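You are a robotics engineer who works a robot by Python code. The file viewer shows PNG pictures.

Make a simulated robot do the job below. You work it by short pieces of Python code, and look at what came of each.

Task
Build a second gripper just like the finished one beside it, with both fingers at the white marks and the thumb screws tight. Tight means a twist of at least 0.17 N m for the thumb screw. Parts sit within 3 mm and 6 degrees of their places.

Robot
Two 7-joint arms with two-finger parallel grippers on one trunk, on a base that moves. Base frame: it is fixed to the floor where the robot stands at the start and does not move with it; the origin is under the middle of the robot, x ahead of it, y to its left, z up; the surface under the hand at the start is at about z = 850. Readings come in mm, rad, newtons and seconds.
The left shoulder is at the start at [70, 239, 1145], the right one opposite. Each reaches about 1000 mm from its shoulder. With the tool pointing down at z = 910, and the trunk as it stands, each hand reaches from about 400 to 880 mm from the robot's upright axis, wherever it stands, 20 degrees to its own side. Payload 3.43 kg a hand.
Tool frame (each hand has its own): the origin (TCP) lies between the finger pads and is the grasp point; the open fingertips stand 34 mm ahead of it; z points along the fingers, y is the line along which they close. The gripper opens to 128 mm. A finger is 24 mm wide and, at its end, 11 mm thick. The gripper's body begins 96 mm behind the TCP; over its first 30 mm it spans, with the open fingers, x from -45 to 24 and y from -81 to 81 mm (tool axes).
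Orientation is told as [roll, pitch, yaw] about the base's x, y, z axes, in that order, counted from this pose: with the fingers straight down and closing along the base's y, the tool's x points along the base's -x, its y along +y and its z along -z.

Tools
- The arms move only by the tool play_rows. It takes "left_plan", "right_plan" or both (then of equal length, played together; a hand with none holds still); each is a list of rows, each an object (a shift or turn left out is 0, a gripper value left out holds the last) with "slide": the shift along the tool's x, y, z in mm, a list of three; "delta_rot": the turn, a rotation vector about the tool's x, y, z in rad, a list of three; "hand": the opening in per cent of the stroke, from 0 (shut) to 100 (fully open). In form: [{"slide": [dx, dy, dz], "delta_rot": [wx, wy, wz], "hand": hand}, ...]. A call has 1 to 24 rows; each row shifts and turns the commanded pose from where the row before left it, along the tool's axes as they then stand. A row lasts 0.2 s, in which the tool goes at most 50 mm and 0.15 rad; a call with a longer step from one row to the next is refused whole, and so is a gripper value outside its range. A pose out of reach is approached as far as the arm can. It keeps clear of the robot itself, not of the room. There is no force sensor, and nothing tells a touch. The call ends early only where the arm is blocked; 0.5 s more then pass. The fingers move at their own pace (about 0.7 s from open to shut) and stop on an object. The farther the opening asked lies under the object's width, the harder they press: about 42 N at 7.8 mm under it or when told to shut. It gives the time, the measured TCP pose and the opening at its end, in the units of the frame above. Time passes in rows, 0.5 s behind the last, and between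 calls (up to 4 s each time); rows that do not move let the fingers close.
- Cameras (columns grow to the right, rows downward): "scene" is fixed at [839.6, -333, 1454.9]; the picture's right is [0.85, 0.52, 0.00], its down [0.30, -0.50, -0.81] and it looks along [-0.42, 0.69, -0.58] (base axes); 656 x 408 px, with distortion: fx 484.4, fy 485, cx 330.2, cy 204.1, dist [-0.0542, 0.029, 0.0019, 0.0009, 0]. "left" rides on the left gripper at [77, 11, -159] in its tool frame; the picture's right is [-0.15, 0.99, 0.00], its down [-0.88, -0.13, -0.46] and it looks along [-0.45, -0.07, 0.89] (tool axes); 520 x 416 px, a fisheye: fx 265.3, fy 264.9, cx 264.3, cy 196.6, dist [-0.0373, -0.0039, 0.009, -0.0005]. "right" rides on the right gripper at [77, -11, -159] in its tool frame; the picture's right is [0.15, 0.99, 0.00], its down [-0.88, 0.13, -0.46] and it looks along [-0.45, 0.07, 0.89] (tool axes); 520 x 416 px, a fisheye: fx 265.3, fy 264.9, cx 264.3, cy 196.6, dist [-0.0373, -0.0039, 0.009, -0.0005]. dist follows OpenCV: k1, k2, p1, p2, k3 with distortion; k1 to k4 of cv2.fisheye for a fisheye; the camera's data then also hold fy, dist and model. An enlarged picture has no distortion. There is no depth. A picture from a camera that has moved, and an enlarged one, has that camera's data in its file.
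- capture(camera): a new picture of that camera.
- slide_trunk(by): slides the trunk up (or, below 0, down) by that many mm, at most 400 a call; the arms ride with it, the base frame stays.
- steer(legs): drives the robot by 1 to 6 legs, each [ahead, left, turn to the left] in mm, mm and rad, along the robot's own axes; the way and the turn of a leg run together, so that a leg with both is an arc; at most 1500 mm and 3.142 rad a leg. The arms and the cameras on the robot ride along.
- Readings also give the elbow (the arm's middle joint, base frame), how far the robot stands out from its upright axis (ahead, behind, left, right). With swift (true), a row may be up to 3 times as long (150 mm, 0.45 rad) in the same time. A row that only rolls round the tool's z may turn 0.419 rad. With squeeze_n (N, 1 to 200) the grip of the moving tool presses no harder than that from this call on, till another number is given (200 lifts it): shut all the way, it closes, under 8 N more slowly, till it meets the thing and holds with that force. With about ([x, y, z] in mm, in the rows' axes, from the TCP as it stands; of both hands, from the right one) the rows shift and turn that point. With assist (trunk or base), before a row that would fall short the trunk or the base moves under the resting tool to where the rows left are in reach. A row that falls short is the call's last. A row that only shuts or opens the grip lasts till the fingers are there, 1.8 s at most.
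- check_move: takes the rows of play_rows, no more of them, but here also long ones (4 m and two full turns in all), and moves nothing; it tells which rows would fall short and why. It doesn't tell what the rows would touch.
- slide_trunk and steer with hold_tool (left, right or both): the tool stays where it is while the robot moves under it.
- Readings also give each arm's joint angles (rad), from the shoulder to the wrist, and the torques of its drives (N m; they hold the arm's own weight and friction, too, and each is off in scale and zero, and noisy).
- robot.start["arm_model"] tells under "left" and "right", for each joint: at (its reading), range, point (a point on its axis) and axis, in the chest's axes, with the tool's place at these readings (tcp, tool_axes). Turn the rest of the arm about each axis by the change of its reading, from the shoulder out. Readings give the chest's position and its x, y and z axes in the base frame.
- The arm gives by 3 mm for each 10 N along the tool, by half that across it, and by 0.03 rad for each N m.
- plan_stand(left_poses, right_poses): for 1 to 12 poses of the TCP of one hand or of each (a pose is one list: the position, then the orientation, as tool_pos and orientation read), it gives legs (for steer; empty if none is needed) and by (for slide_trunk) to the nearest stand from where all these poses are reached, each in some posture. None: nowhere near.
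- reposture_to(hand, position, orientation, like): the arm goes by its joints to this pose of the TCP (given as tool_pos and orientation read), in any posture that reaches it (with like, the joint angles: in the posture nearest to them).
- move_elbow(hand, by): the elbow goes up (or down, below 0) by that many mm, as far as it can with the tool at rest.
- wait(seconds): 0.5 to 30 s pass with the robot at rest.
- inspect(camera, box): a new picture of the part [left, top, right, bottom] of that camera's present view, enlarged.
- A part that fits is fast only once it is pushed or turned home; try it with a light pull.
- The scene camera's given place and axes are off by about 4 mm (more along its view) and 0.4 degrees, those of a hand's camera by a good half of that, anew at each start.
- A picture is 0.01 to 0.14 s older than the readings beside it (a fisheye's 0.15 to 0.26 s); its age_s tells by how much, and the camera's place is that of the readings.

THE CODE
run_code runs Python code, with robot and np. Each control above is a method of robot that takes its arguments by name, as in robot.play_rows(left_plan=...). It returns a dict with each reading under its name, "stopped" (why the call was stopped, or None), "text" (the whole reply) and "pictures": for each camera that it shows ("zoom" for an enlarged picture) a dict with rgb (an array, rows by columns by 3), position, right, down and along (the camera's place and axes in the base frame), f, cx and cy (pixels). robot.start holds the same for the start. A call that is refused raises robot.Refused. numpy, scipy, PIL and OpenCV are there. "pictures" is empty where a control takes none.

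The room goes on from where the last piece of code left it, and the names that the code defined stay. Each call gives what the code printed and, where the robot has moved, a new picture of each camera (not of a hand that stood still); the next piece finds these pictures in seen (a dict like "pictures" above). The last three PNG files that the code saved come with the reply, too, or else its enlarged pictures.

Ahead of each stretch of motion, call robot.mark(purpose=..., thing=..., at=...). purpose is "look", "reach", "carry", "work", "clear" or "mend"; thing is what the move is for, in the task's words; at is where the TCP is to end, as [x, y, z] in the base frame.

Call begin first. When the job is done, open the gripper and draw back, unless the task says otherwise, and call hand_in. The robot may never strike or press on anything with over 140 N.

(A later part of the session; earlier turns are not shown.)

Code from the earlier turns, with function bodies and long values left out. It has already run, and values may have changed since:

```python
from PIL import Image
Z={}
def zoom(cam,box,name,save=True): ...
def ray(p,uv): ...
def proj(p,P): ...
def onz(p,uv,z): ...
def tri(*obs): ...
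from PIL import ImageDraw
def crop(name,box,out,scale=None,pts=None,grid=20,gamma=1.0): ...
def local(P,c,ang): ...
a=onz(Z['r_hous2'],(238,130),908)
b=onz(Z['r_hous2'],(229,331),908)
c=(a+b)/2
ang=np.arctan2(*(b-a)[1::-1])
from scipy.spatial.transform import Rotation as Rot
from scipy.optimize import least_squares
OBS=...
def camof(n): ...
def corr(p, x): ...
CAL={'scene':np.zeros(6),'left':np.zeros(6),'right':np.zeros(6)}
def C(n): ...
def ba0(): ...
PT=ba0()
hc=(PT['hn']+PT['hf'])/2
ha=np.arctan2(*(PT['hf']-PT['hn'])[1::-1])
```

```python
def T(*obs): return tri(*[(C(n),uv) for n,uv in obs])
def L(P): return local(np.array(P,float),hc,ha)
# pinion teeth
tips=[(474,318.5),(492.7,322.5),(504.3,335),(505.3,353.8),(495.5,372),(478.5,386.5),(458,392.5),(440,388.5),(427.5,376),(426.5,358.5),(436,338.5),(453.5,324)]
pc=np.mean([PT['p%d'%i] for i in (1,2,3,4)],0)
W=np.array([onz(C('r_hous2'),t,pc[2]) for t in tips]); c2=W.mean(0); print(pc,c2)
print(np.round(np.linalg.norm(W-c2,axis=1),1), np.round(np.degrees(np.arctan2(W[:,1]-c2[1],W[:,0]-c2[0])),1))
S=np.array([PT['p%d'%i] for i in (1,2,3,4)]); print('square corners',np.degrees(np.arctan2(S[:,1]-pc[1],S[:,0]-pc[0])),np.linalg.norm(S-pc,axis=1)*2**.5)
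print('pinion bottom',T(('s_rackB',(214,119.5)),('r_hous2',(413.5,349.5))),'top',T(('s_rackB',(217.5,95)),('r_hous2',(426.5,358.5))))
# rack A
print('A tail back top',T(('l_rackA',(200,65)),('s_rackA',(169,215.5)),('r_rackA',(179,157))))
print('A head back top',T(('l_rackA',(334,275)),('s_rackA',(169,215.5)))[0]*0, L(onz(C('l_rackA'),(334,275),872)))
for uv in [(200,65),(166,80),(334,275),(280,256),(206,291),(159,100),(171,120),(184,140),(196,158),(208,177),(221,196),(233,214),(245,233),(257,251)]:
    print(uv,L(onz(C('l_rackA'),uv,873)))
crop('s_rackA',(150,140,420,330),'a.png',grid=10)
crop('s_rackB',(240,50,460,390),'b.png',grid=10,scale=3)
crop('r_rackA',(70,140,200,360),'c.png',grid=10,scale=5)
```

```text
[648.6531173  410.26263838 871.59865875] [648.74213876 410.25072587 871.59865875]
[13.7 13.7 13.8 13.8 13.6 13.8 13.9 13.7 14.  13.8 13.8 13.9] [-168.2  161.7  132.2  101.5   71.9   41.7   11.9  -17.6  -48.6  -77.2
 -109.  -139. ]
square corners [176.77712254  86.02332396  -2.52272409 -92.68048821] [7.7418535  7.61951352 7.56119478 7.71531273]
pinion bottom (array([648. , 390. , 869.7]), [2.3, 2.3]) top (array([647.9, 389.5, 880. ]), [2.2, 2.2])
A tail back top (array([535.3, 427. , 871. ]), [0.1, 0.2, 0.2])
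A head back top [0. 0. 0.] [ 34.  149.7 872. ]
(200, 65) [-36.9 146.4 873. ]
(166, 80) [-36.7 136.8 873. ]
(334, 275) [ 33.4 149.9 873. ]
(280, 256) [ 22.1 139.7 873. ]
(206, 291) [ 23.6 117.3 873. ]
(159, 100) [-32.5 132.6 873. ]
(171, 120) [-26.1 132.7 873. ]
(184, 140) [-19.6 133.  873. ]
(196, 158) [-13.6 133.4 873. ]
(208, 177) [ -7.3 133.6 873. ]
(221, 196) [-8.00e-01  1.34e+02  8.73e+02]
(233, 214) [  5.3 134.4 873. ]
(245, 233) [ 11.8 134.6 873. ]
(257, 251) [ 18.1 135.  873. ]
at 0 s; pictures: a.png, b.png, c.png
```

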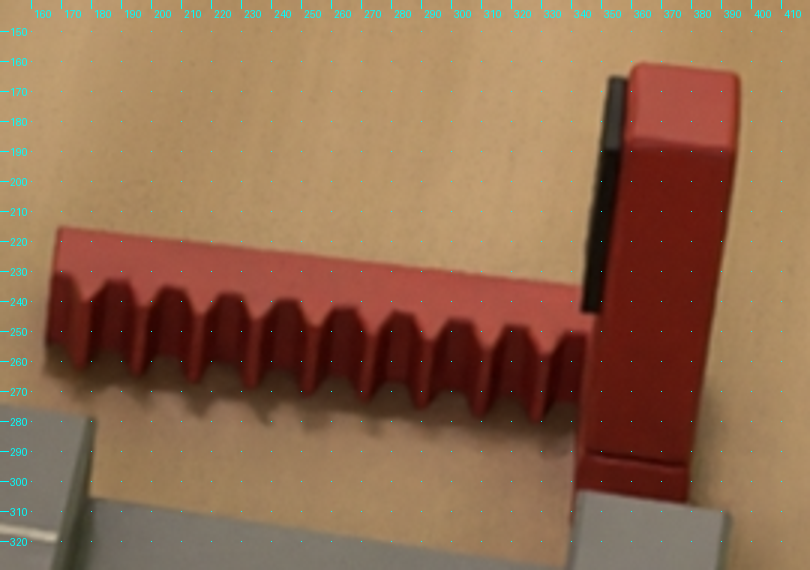

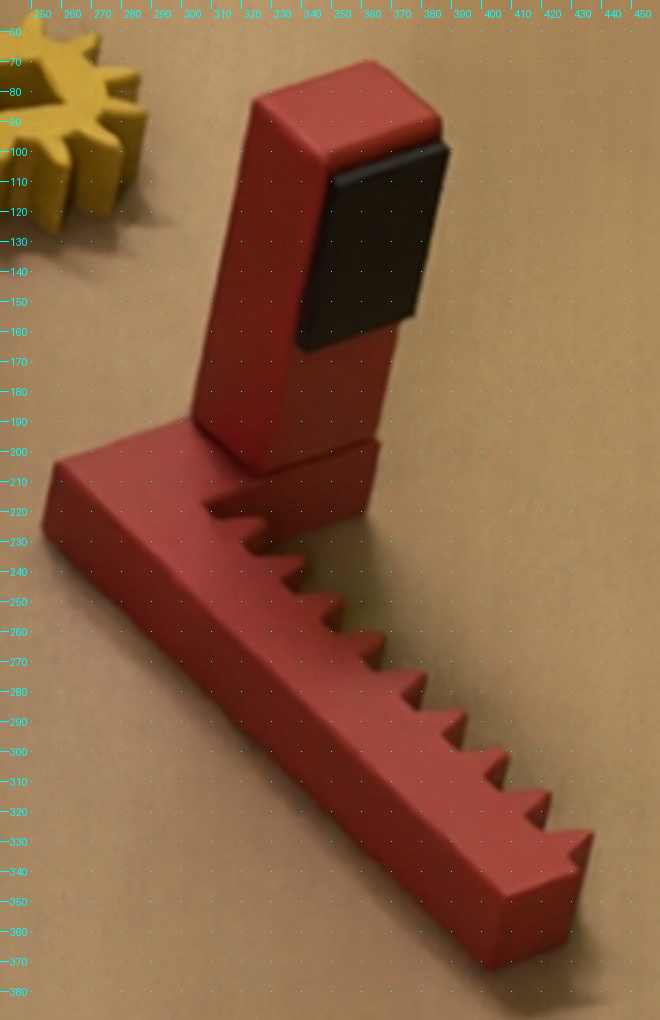

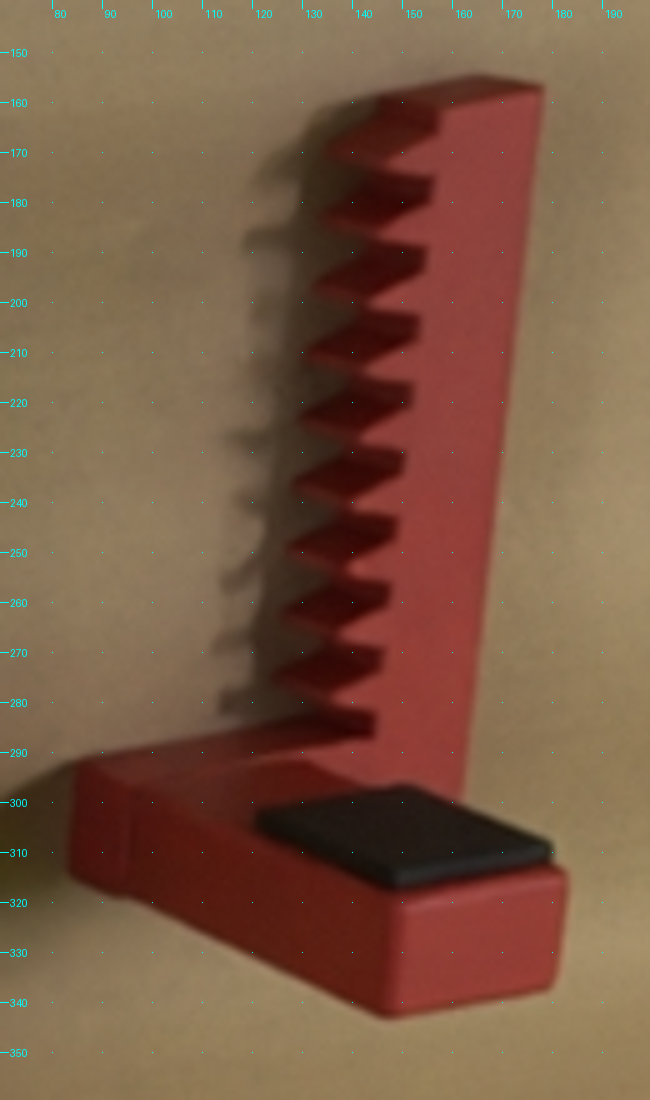

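```python
zoom('left',[140,150,220,230],'l_tipL',save=False)
zoom('left',[325,130,405,210],'l_tipR',save=False)
zoom('scene',[280,95,400,180],'s_tips',save=False)
def Rtool(o): return Rot.from_euler('xyz',o).as_matrix()@np.diag([-1.,1,-1])
ST=dict(robot.start)
def tipcorners(st,h,w=None):
    R=Rtool(st[h+'_orientation']); p=np.array(st[h+'_tool_pos']); w=st[h+'_grip_width'] if w is None else w
    return np.array([p+R@[x,s*(w/2+t),34] for s in (-1,1) for t in (0,11) for x in (-12,12)])
tc=tipcorners(ST,'left')
crop('l_tipL',(0,0,520,520),'a.png',scale=2,pts=proj(C('l_tipL'),tc),gamma=0.7)
crop('l_tipR',(0,0,520,520),'b.png',scale=2,pts=proj(C('l_tipR'),tc),gamma=0.7)
crop('s_tips',(0,0,656,412),'c.png',scale=2,pts=proj(C('s_tips'),tipcorners(ST,'right')),gamma=0.7)
```

```text
l_tipL 5.62 times; it has an f, cx and cy of its own (520, 520, 3) {'position': [321.7, 490.0, 1289.8], 'right': [0.146, 0.989, -0.002], 'down': [0.881, -0.129, 0.455], 'along': [0.45, -0.068, -0.891], 'f': 1490.0, 'cx': 771.5, 'cy': 301.3, 'age_s': 0.199}
l_tipR 5.19 times; it has an f, cx and cy of its own (520, 520, 3) {'position': [321.7, 490.0, 1289.8], 'right': [0.146, 0.989, -0.002], 'down': [0.881, -0.129, 0.455], 'along': [0.45, -0.068, -0.891], 'f': 1376.3, 'cx': -321.8, 'cy': 420.3, 'age_s': 0.199}
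s_tips 4.82 times; it has an f, cx and cy of its own (412, 656, 3) {'position': [839.6, -333.0, 1454.9], 'right': [0.853, 0.522, 0.0], 'down': [0.304, -0.497, -0.813], 'along': [-0.424, 0.693, -0.583], 'f': 2333.3, 'cx': 280.7, 'cy': 527.4, 'age_s': 0.106}
at 0 s; pictures: a.png, b.png, c.png
```

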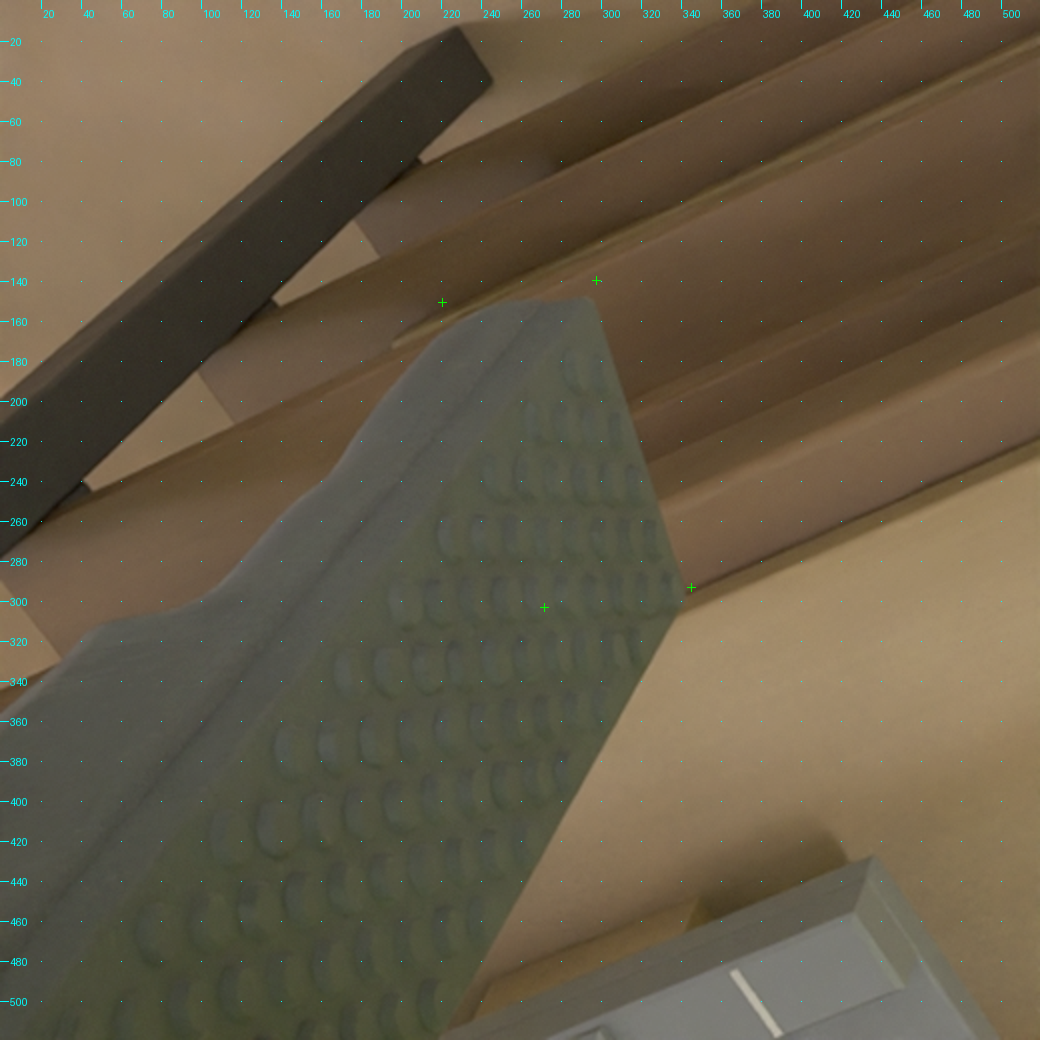

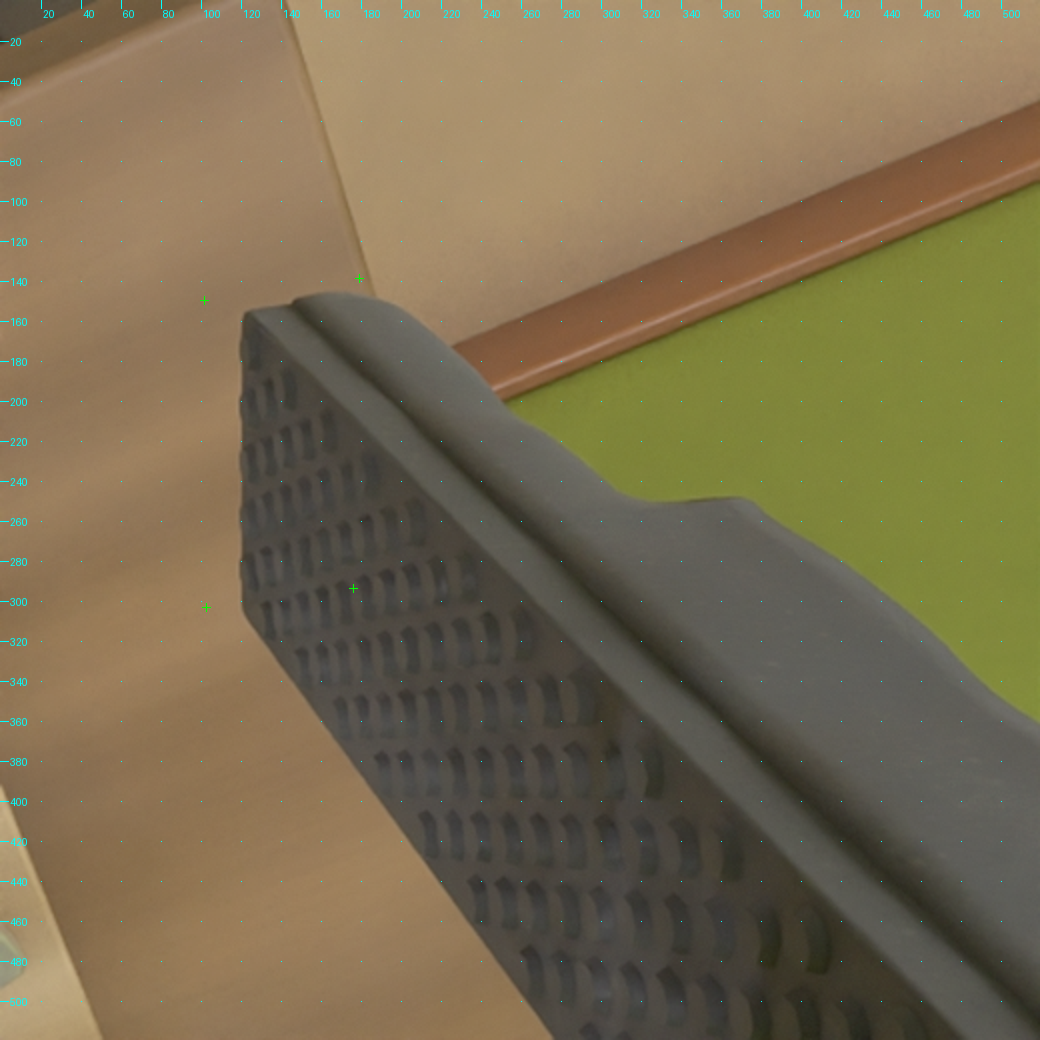

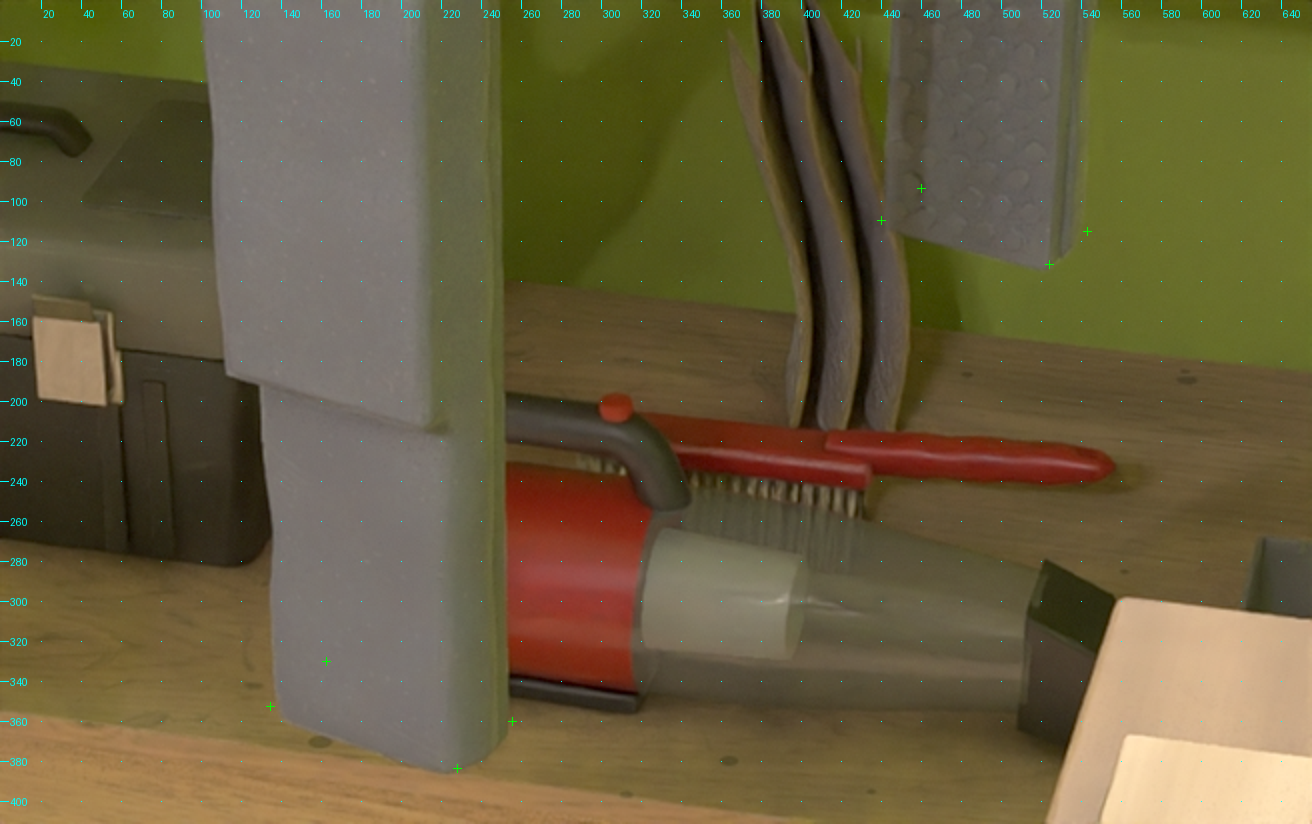

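```python
from scipy.interpolate import PchipInterpolator
CMD={h:[np.array(ST[h+'_tool_pos'],float),Rtool(ST[h+'_orientation'])] for h in ('left','right')}
def Ryaw(deg): return Rtool([0,0,np.radians(deg)])
def yawof(R): return np.degrees(np.arctan2(-R[1,0],-R[0,0]))
def path_rows(h,wps,v=40,w=0.12,hand=None,n=None,start=None,ease=True,hand_from=0):
    """smooth path through waypoints [(pos,R or yaw deg)], v mm and w rad a row at the peak"""
    p0,R0=CMD[h] if start is None else start
    P=[p0]+[np.array(a,float) for a,b in wps]
    Rs=[R0]+[Ryaw(b) if np.isscalar(b) else b for a,b in wps]
    rv=[np.zeros(3)]
    d=[0]
    for i in range(1,len(P)):
        r=Rot.from_matrix(Rs[i]@Rs[i-1].T).as_rotvec()
        d.append(d[-1]+max(np.linalg.norm(P[i]-P[i-1])/v,np.linalg.norm(r)/w,1e-3))
    d=np.array(d); f=PchipInterpolator(d,np.array(P))
    from scipy.spatial.transform import Slerp
    sl=Slerp(d,Rot.from_matrix(Rs))
    N=n or max(1,int(np.ceil(d[-1]*(1.35 if ease else 1)))+(1 if ease else 0))
    while True:
        t=np.arange(N+1)/N
        if ease:
            vel=np.minimum(1,np.minimum((np.arange(N)+.5)/(.25*N),(N-np.arange(N)-.5)/(.3*N))); t=np.r_[0,np.cumsum(vel)]/vel.sum()
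        s=np.clip(t*d[-1],0,d[-1]); PP=f(s); RR=sl(s).as_matrix()
        rows=[]
        for i in range(N):
            row={'slide':(RR[i].T@(PP[i+1]-PP[i])).round(3).tolist(),'delta_rot':Rot.from_matrix(RR[i].T@RR[i+1]).as_rotvec().round(5).tolist()}
            if hand is not None and i>=hand_from: row['hand']=float(hand/128*100)
            rows.append(row)
        if max(np.linalg.norm(r['slide']) for r in rows)<49.5 and max(np.linalg.norm(r['delta_rot']) for r in rows)<0.149: break
        N+=1
    return rows,[PP[-1],RR[-1]]
LOG=[]
def show(r,hs=('left','right')):
    ST.update({k:v for k,v in r.items() if k not in('pictures',)}); LOG.append({k:v for k,v in r.items() if k!='pictures'})
    if r.get('stopped'): print('STOPPED',r['stopped'])
    for h in hs:
        p=np.array(r[h+'_tool_pos']); o=r[h+'_orientation']
        e=Rot.from_matrix(Rtool(o)@CMD[h][1].T).as_rotvec()
        print(h,'t',r['clock'],'pos',p,'rpy',np.round(np.degrees(o),2),'w',r[h+'_grip_width'],'| err',np.round(p-CMD[h][0],1),np.round(np.degrees(e),2),'\n   q',r[h+'_joint angles'],'tau',r[h+'_joint torques'])
def play(h,rows,end,**kw):
    assert len(rows)<=24,len(rows)
    r=robot.play_rows(**{h+'_plan':rows},**kw); CMD[h]=end; show(r,(h,))
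    extra=[l for l in r['text'].split('\n') if not any(l.startswith(k) for k in r)]
    if extra: print(extra)
    return r
def move(h,wps,kw={},**k):
    rows,end=path_rows(h,wps,**k); return play(h,rows,end,**kw)
rows,end=path_rows('left',[((560,432,1060),15),((648.7,410.3,965),27),((648.7,410.3,898),27)])
print(len(rows)); print(robot.check_move(left_plan=rows)['text'])
for uv in [(323,82),(363,69),(387,88),(348,102)]: print(L(onz(C('s_rackB'),uv,919)))
print('A post top',T(('s_rackA',(376,175)),('r_rackA',(165,328)),('l_rackA',(235,392))))
```

```text
14
every row is in reach
[ 86.5  38.1 919. ]
[ 97.8  47.3 919. ]
[104.8  39.8 919. ]
[ 93.9  30.3 919. ]
A post top (array([604. , 426. , 913.2]), [0.2, 0.1, 0.3])
at 0 s; pictures: scene
```

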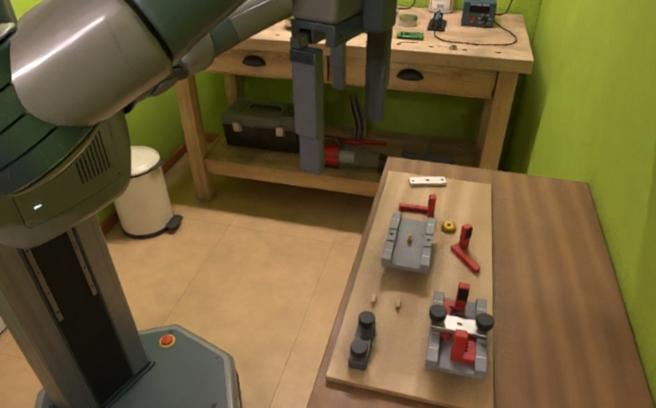

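```python
robot.mark(purpose='reach',thing='pinion',at=[648.7,410.3,898])
r=move('left',[((575,430,1020),18)],hand=42)
```

```text
left t 3.1 pos [ 574.3  427.9 1021.4] rpy [-0.06 -0.06 17.7 ] w 42.2 | err [-0.7 -2.1  1.4] [-0.04 -0.07 -0.3 ] 
   q [2.014, 1.077, -1.869, 1.747, 1.784, -1.625, 0.953] tau [18.63, -6.89, 11.24, -1.7, 0.24, -0.12, 0.23]
at 3 s; pictures: scene, left
```

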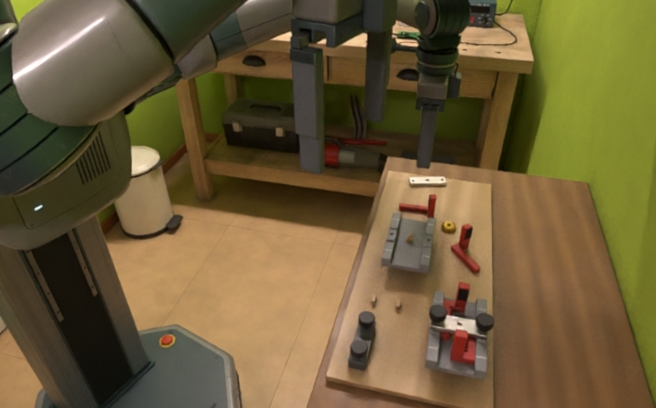

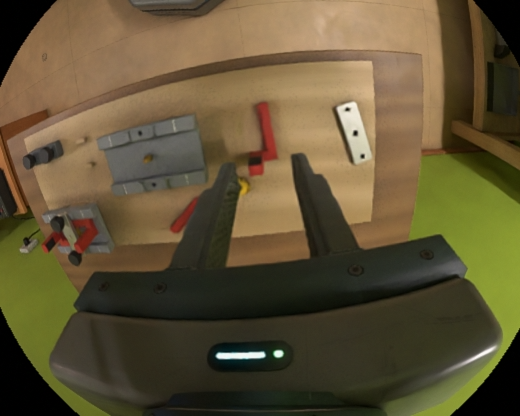

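```python
POSE={}
for n in Z: POSE[n]=dict(robot.start)
_zoom=zoom
def zoom(cam,box,name,save=False):
    r=robot.inspect(camera=cam,box=[int(round(b)) for b in box]); z=r['pictures']['zoom']; Z[name]=z; POSE[name]=dict(ST)
    if save: Image.fromarray(z['rgb']).save(name+'.png')
    return z
zoom('left',[100,108,210,205],'l1_h'); zoom('left',[215,95,315,185],'l1_a'); zoom('left',[320,92,395,172],'l1_c')
for n in ['l1_h','l1_a','l1_c']:
    print(n,Z[n]['f'],Z[n]['position'])
crop('l1_h',(0,0,520,520),'a.png',scale=2,pts=proj(C('l1_h'),[PT[k] for k in ['hn','hf','st','m1','m2','m3','m4']]))
crop('l1_a',(0,0,520,520),'b.png',scale=2,pts=proj(C('l1_a'),tipcorners(ST,'left')),gamma=.7)
crop('l1_c',(0,0,520,520),'c.png',scale=2,pts=proj(C('l1_c'),[PT[k] for k in ['cc','cn','cf']]))
```

```text
l1_h 928.8 [ 498.4  415.5 1180.6]
l1_a 1285.2 [ 498.4  415.5 1180.6]
l1_c 1396.9 [ 498.4  415.5 1180.6]
at 3 s; pictures: a.png, b.png, c.png
```

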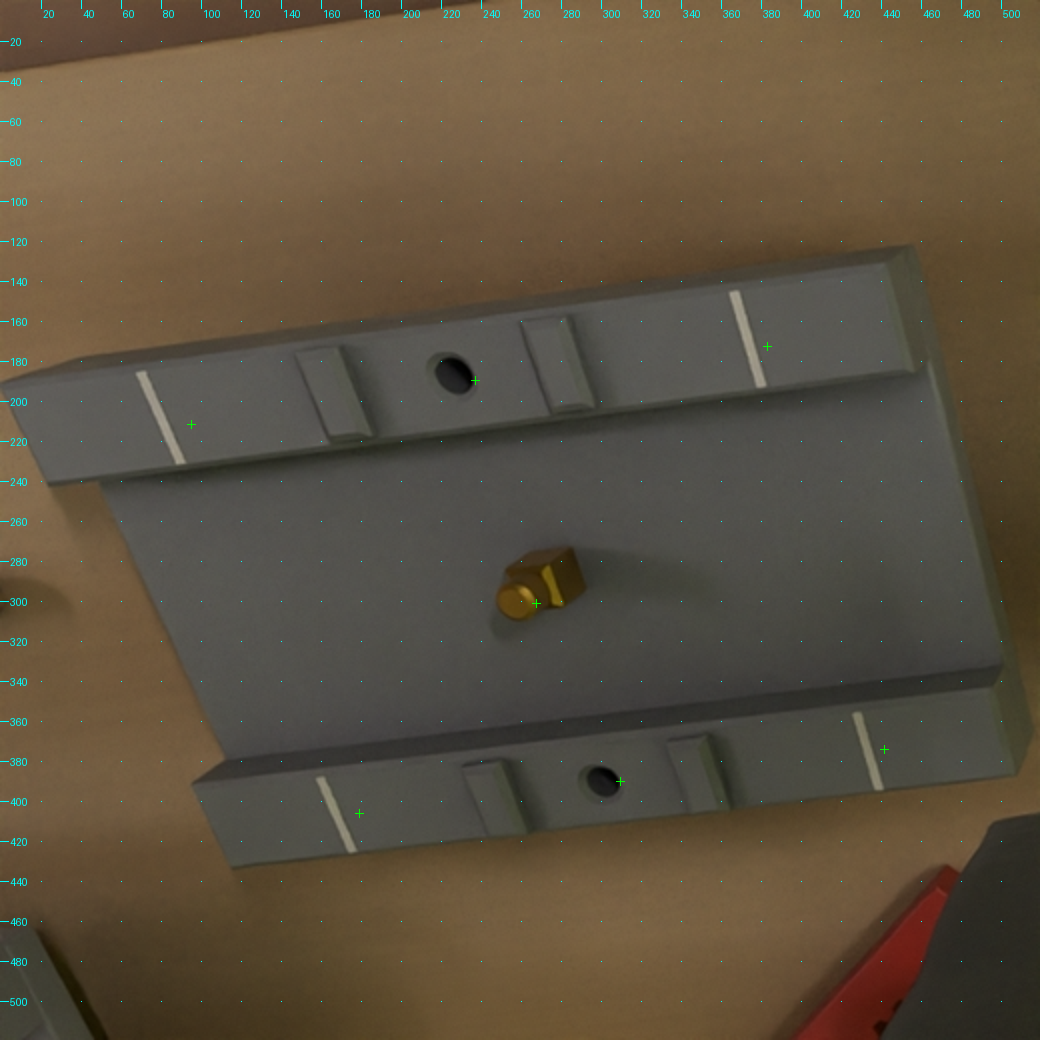

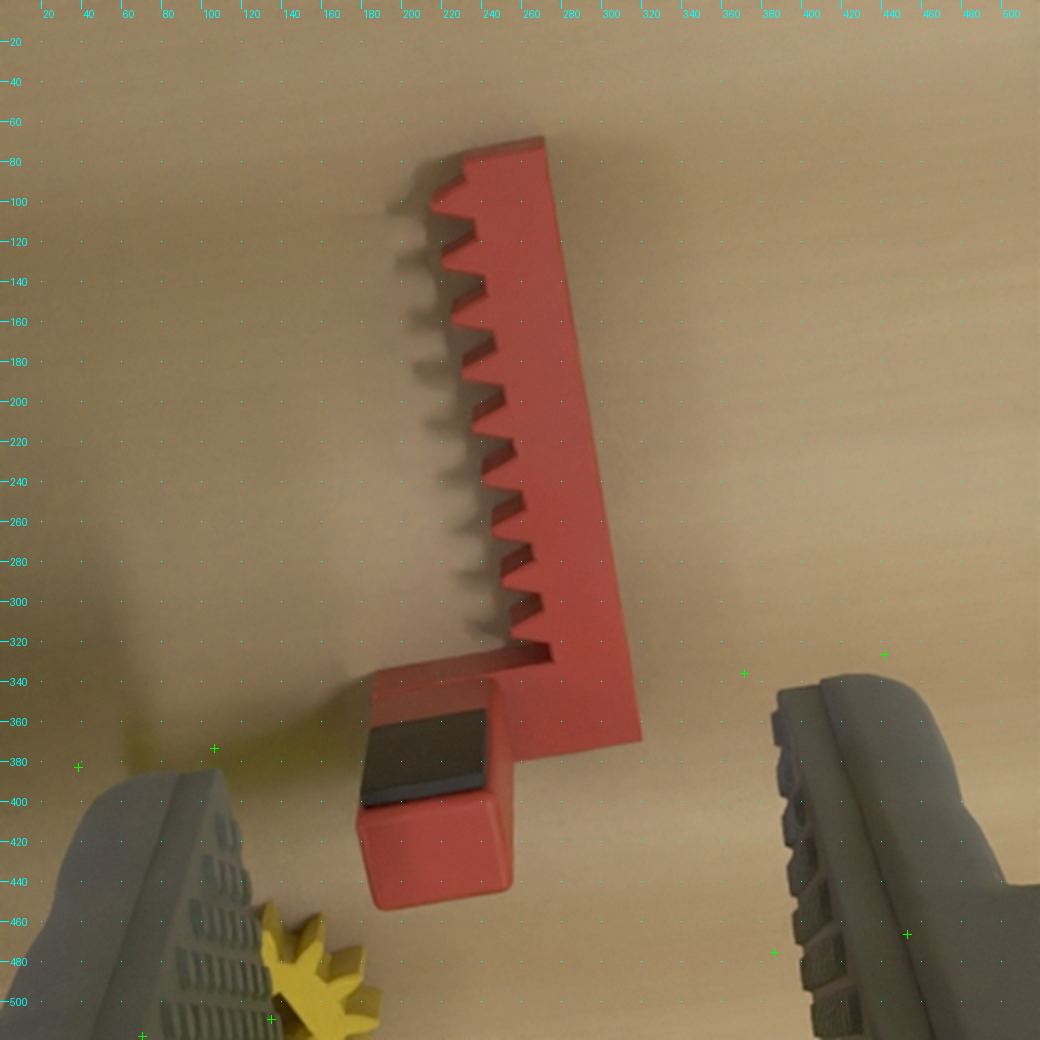

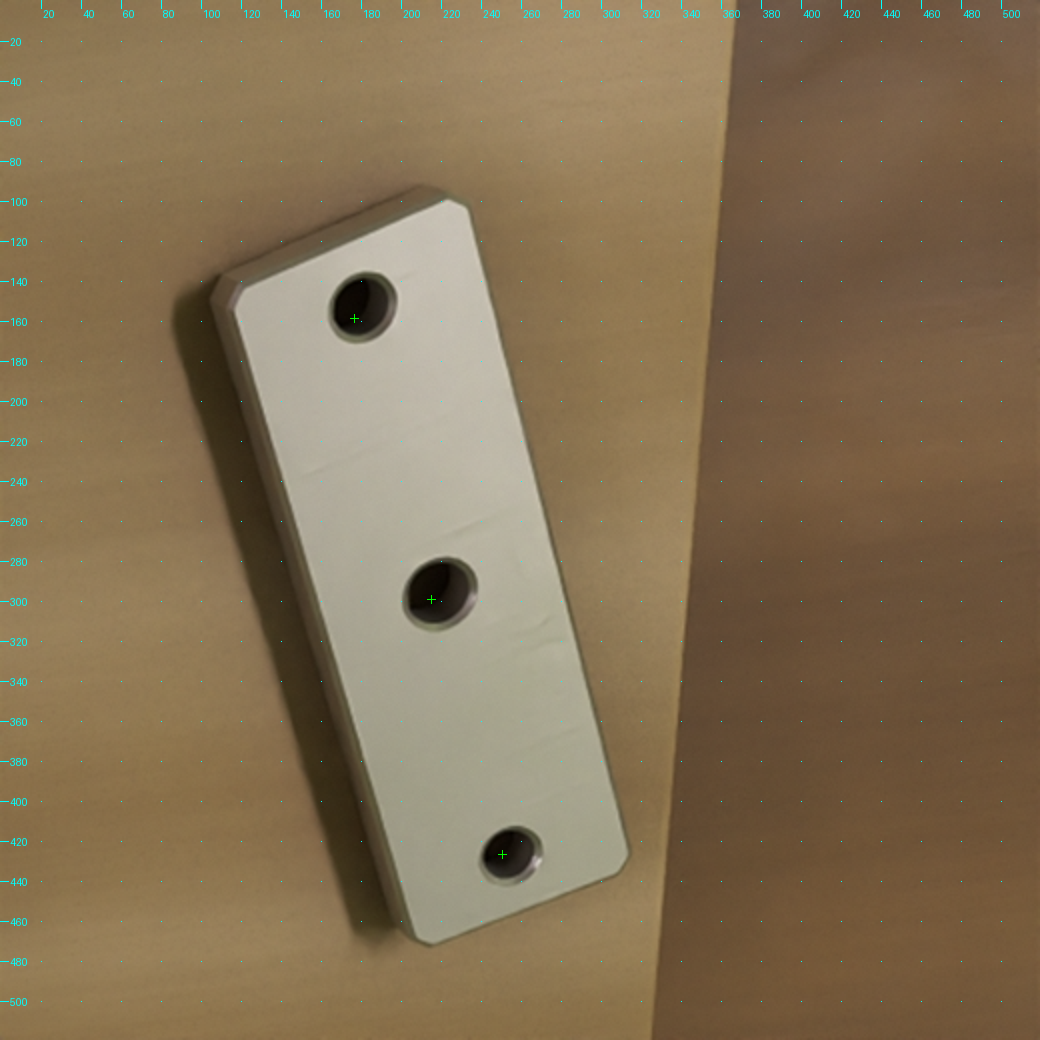

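```python
zoom('scene',[392,115,460,183],'s1_tips')
tc=tipcorners(ST,'left')
u=proj(corr(robot.start['pictures']['right'],CAL['right']),tc).mean(0); print(u)
zoom('right',[u[0]-35,u[1]-35,u[0]+35,u[1]+35],'r1_tips')
crop('s1_tips',(200,130,460,390),'a.png',pts=proj(C('s1_tips'),tc),gamma=.6,grid=10)
crop('r1_tips',(100,100,420,420),'b.png',pts=proj(C('r1_tips'),tc),gamma=.6,grid=10)
print(POSE['r1_tips']['right_tool_pos'],Z['r1_tips']['position'],ST['chest position'],ST['robot x, y, heading'])
```

```text
[446.3096619 151.2441018]
[596.4, 89.9, 1223.5] [ 519.9   76.7 1381.7] [4.0, 1.7, 1142.6] [-1.2, 0.0, 0.002]
at 3 s; pictures: a.png, b.png
```

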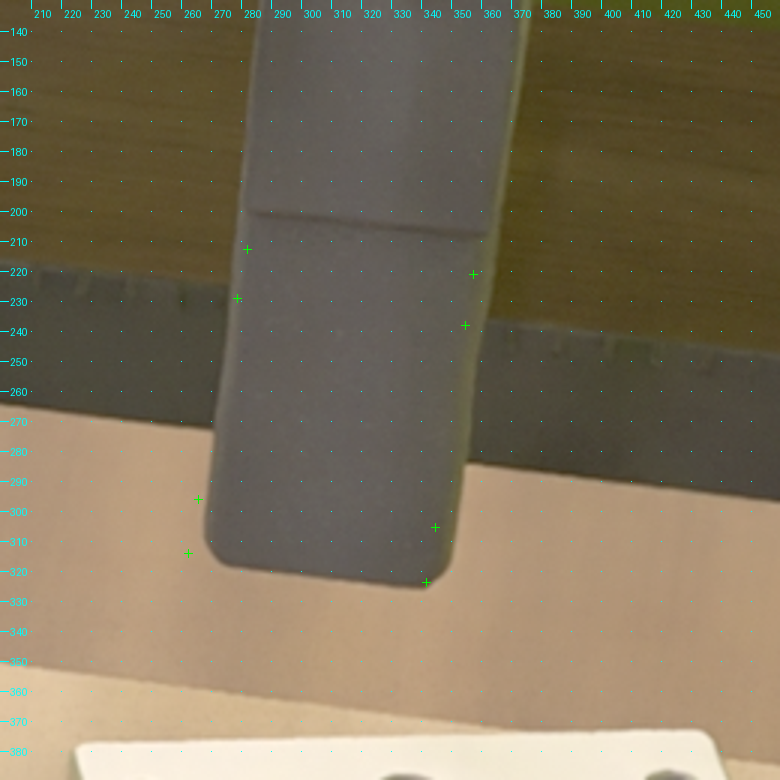

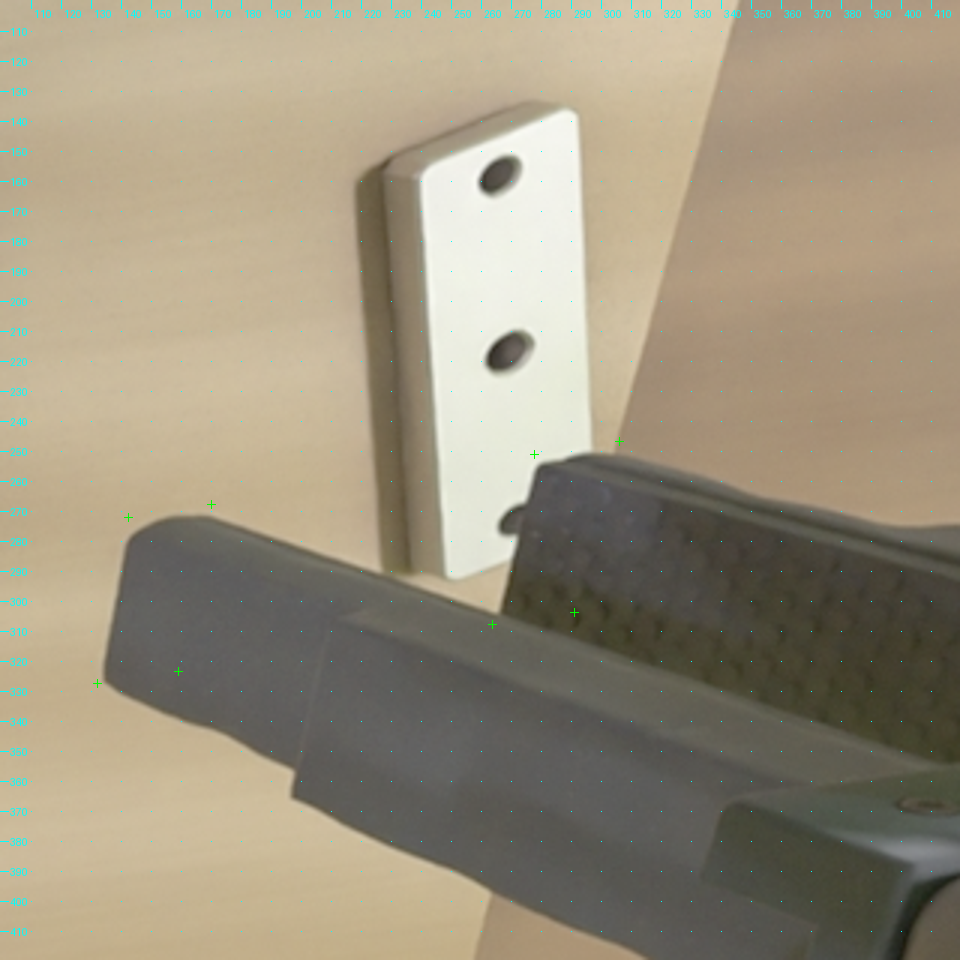

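```python
def add(n,d):
    for k,uv in d.items(): OBS.setdefault(k,[]).append((n,uv))
add('l1_h',dict(hn=(224.5,186),hf=(299,390),st=(256.5,300.5),m1=(373.2,169),m2=(79.8,208),m3=(433.2,375),m4=(167.5,406.5)))
add('l1_c',dict(cn=(180.5,152.5),cc=(219.5,296),cf=(255,426.7)))
add('l1_a',dict(At=(272,73),Ah=(320,369.5),Ai=(276,330)))
add('l_rackA',dict(At=(200,65),Ah=(334,275),Ai=(280,256)))
add('r_rackA',dict(At=(178.3,157))); add('s_rackA',dict(At=(169,215.5)))
# finger corners: (picture, hand, side y, side x, uv)
FOBS=[('l_tipL','left',-1,1,(296,148)),('l_tipL','left',-1,-1,(343,301)),('l_tipR','left',1,1,(121.5,156)),('l_tipR','left',1,-1,(121,305)),
('l1_a','left',-1,1,(109.5,384)),('l1_a','left',1,1,(388,344.5)),('r1_tips','left',1,1,(279,254.5)),('s_tips','right',1,1,(444,114)),('s_tips','right',1,-1,(523,133))]
PN={}
def pkey(n,h): return (h,POSE[n]['clock'])
def noisy(n,h,pn):
    x=pn.get(pkey(n,h),np.zeros(6)); return np.array(POSE[n][h+'_tool_pos']),x[:3],Rot.from_rotvec(x[3:]).as_matrix()
def cam_of(n,cal,pn):
    c=camof(n); q=corr(Z[n],cal[c])
    if c!='scene':
        p,d,R=noisy(n,c,pn); q['position']=p+d+R@(q['position']-p)
        for k in('right','down','along'): q[k]=R@q[k]
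    return q
def C(n): return cam_of(n,CAL,PN)
def toolpose(n,h,pn=None):
    p,d,R=noisy(n,h,PN if pn is None else pn); return p+d,R@Rtool(POSE[n][h+'_orientation'])
FG=np.array([0.5,34,11.8])
def pp(q,P):
    d=P-q['position']; z=d@q['along']; return np.array([q['f']*(d@q['right'])/z+q['cx'],q['f']*(d@q['down'])/z+q['cy']])
def ba(sp=0.3,sr=0.001,verbose=True):
    global PT,FG,hc,ha
    names=[k for k in OBS if len(OBS[k])>1]; P0=np.array([PT[k] if k in PT else T(*OBS[k])[0] for k in names])
    pics=sorted({n for k in names for n,_ in OBS[k]}|{f[0] for f in FOBS})
    keys=sorted({pkey(n,camof(n)) for n in pics if camof(n)!='scene'}|{pkey(f[0],f[1]) for f in FOBS})
    nk=len(keys); lab=[]
    def res(x,lab=None):
        cal={'scene':x[:6],'left':x[6:12],'right':x[12:18]}; fg=x[18:21]; pn=dict(zip(keys,x[21:21+6*nk].reshape(-1,6))); P=x[21+6*nk:].reshape(-1,3); r=[]
        cams={n:cam_of(n,cal,pn) for n in pics}
        for k,Pk in zip(names,P):
            for n,uv in OBS[k]:
                r+=list((pp(cams[n],Pk)-uv)/0.7)
                if lab is not None: lab+=[(k,n)]*2
        for n,h,sy,sx,uv in FOBS:
            p,R=toolpose(n,h,pn); w=POSE[n][h+'_grip_width']
            r+=list((pp(cams[n],p+R@[sx*fg[2],sy*(w/2+fg[0]),fg[1]])-uv)/1.5)
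            if lab is not None: lab+=[(n,h,sy,sx)]*2
        r+=list(x[:3]/[3,3,5])+list(x[3:6]/0.006)+list(x[6:9]/2)+list(x[9:12]/0.004)+list(x[12:15]/2)+list(x[15:18]/0.004)
        r+=list((fg-[0.5,34,12])/[1,.7,.4])
        for k in keys: r+=list(pn[k][:3]/sp)+list(pn[k][3:]/sr)
        return np.array(r)
    x0=np.r_[CAL['scene'],CAL['left'],CAL['right'],FG,np.ravel([PN.get(k,np.zeros(6)) for k in keys]),P0.ravel()]
    s=least_squares(res,x0,x_scale=np.r_[([1]*3+[.002]*3)*3,1,1,1,([1]*3+[.002]*3)*nk,np.ones(P0.size)],loss='soft_l1',f_scale=2)
    x=s.x; rr=res(x,lab)
    CAL.update(scene=x[:6],left=x[6:12],right=x[12:18]); FG=x[18:21]; PN.update(zip(keys,x[21:21+6*nk].reshape(-1,6))); PT=dict(zip(names,x[21+6*nk:].reshape(-1,3)))
    cov=np.linalg.inv(s.jac.T@s.jac); sd=np.sqrt(np.diag(cov))
    hc=(PT['hn']+PT['hf'])/2; ha=np.arctan2(*(PT['m3']+PT['m1']-PT['m2']-PT['m4'])[1::-1])-np.pi/2
    np.set_printoptions(suppress=True,linewidth=150)
    if verbose:
        print(np.round(x[:18].reshape(3,6),4),'fg',FG.round(2)); print('rms',np.sqrt(np.mean(rr**2)).round(2),[(lab[i],round(rr[i],1)) for i in range(len(lab)) if abs(rr[i])>2])
        for k in keys: print(k,PN[k].round(4))
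    print('housing',hc.round(2),np.degrees(ha).round(2),'sd',sd[21+6*nk:][:3].round(2))
ba()
for k,v in PT.items(): print(k,np.round(v,1),L(v))
```

```text
[[-4.0104 -0.4449  1.0469 -0.0041 -0.0023  0.0052]
 [-0.2878 -2.0149  2.0135 -0.0102  0.0006 -0.0009]
 [-0.1499  0.3523  0.595   0.0036 -0.0002 -0.    ]] fg [ 0.56 33.66 11.53]
rms 0.55 []
('left', 0.0) [ 0.0224 -0.2645  0.3183 -0.0008 -0.0008 -0.0011]
('left', 3.1) [ 0.1338  0.3496 -0.3453  0.0004  0.0003  0.0015]
('right', 0.0) [-0.052  -0.0081  0.0602  0.0002  0.0001 -0.0002]
('right', 3.1) [-0.0703 -0.0394 -0.0434 -0.0003  0.0002  0.0003]
housing [611.3  296.59 908.78] 16.74 sd [0.55 0.59 1.07]
hn [580.3 287.3 908.7] [-32.4   0.  908.7]
hf [642.3 305.9 908.9] [ 32.4  -0.  908.9]
st [611.5 296.6 914.1] [  0.2  -0.  914.1]
m1 [568.3 329.4 909.1] [-31.7  43.8 909.1]
m2 [593.5 245.5 908.9] [-31.7 -43.8 908.9]
m3 [629.8 347.8 909.1] [ 32.4  43.8 909.1]
m4 [655.  263.9 909. ] [ 32.4 -43.9 909. ]
p1 [642.1 408.5 875.2] [ 61.8  98.3 875.2]
p2 [647.9 413.5 874.9] [ 68.8 101.4 874.9]
p3 [652.9 408.  874.7] [ 71.9  94.7 874.7]
p4 [647.3 402.8 874.7] [ 65.1  91.3 874.7]
cc [550.8 537.7 873.1] [ 11.5 248.4 873.1]
cn [523.7 519.9 873. ] [-19.6 239.1 873. ]
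cf [577.7 555.4 873.2] [ 42.3 257.6 873.2]
fh [753.1 146.8 916.3] [  92.6 -184.3  916.3]
fm1 [709.8 179.4 908.8] [  60.5 -140.6  908.8]
fm2 [735.   95.6 908.8] [  60.5 -228.1  908.8]
kn [721.7 137.1 936.3] [  59.8 -184.6  936.3]
kf [783.6 155.8 935.2] [ 124.4 -184.4  935.2]
s1 [628.  103.9 899.8] [ -39.6 -189.3  899.8]
s2 [643.5  51.8 899.8] [ -39.7 -243.7  899.8]
At [534.8 425.1 874.3] [-36.2 145.1 874.3]
Ah [601.5 448.7 873.7] [ 34.4 148.5 873.7]
Ai [592.7 436.  875.1] [ 22.4 138.8 875.1]
at 3 s; pictures: none, as the robot has not moved
```

```python
def sync(h): CMD[h]=[np.array(ST[h+'_tool_pos'],float),Rtool(ST[h+'_orientation'])]
sync('left')
r=move('left',[((647.5,408.2,955),27)])
zoom('left',[215,115,315,205],'l2_p')
u=proj(corr(seen['left'] if False else robot.capture(camera='left')['pictures']['left'],CAL['left']),[PT[k] for k in ['m1','m2','m3','m4','cn','cf']]); print(u)
zoom('left',[u[:4,0].min()-8,u[:4,1].min()-12,u[:4,0].max()+8,u[:4,1].max()+12],'l2_h')
zoom('left',[u[4:,0].min()-15,u[4:,1].min()-10,u[4:,0].max()+15,u[4:,1].max()+10],'l2_c')
crop('l2_p',(0,0,520,520),'a.png',scale=2,pts=proj(C('l2_p'),np.r_[[PT['p%d'%i] for i in (1,2,3,4)],tipcorners(ST,'left')]),gamma=.7)
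crop('l2_h',(0,0,520,520),'b.png',scale=2,pts=proj(C('l2_h'),[PT[k] for k in ['hn','hf','st','m1','m2','m3','m4']]))
crop('l2_c',(0,0,520,520),'c.png',scale=2,pts=proj(C('l2_c'),[PT[k] for k in ['cc','cn','cf']]))
```

```text
left t 4.6 pos [647.1 409.  954.4] rpy [ 0.06 -0.17 27.16] w 42.2 | err [-0.4  0.8 -0.6] [ 0.13 -0.13  0.16] 
   q [1.855, 0.93, -1.88, 1.541, 1.737, -1.497, 1.054] tau [21.58, -3.05, 11.16, -1.52, 0.07, 0.03, 0.19]
[[197.80198749  46.22404841]
 [102.00914098  60.18145927]
 [198.2638736  125.79397741]
 [106.7529035  130.40532442]
 [411.81029532  82.13337043]
 [417.22995668 142.36746811]]
at 5 s; pictures: scene, left, a.png, b.png, c.png
```

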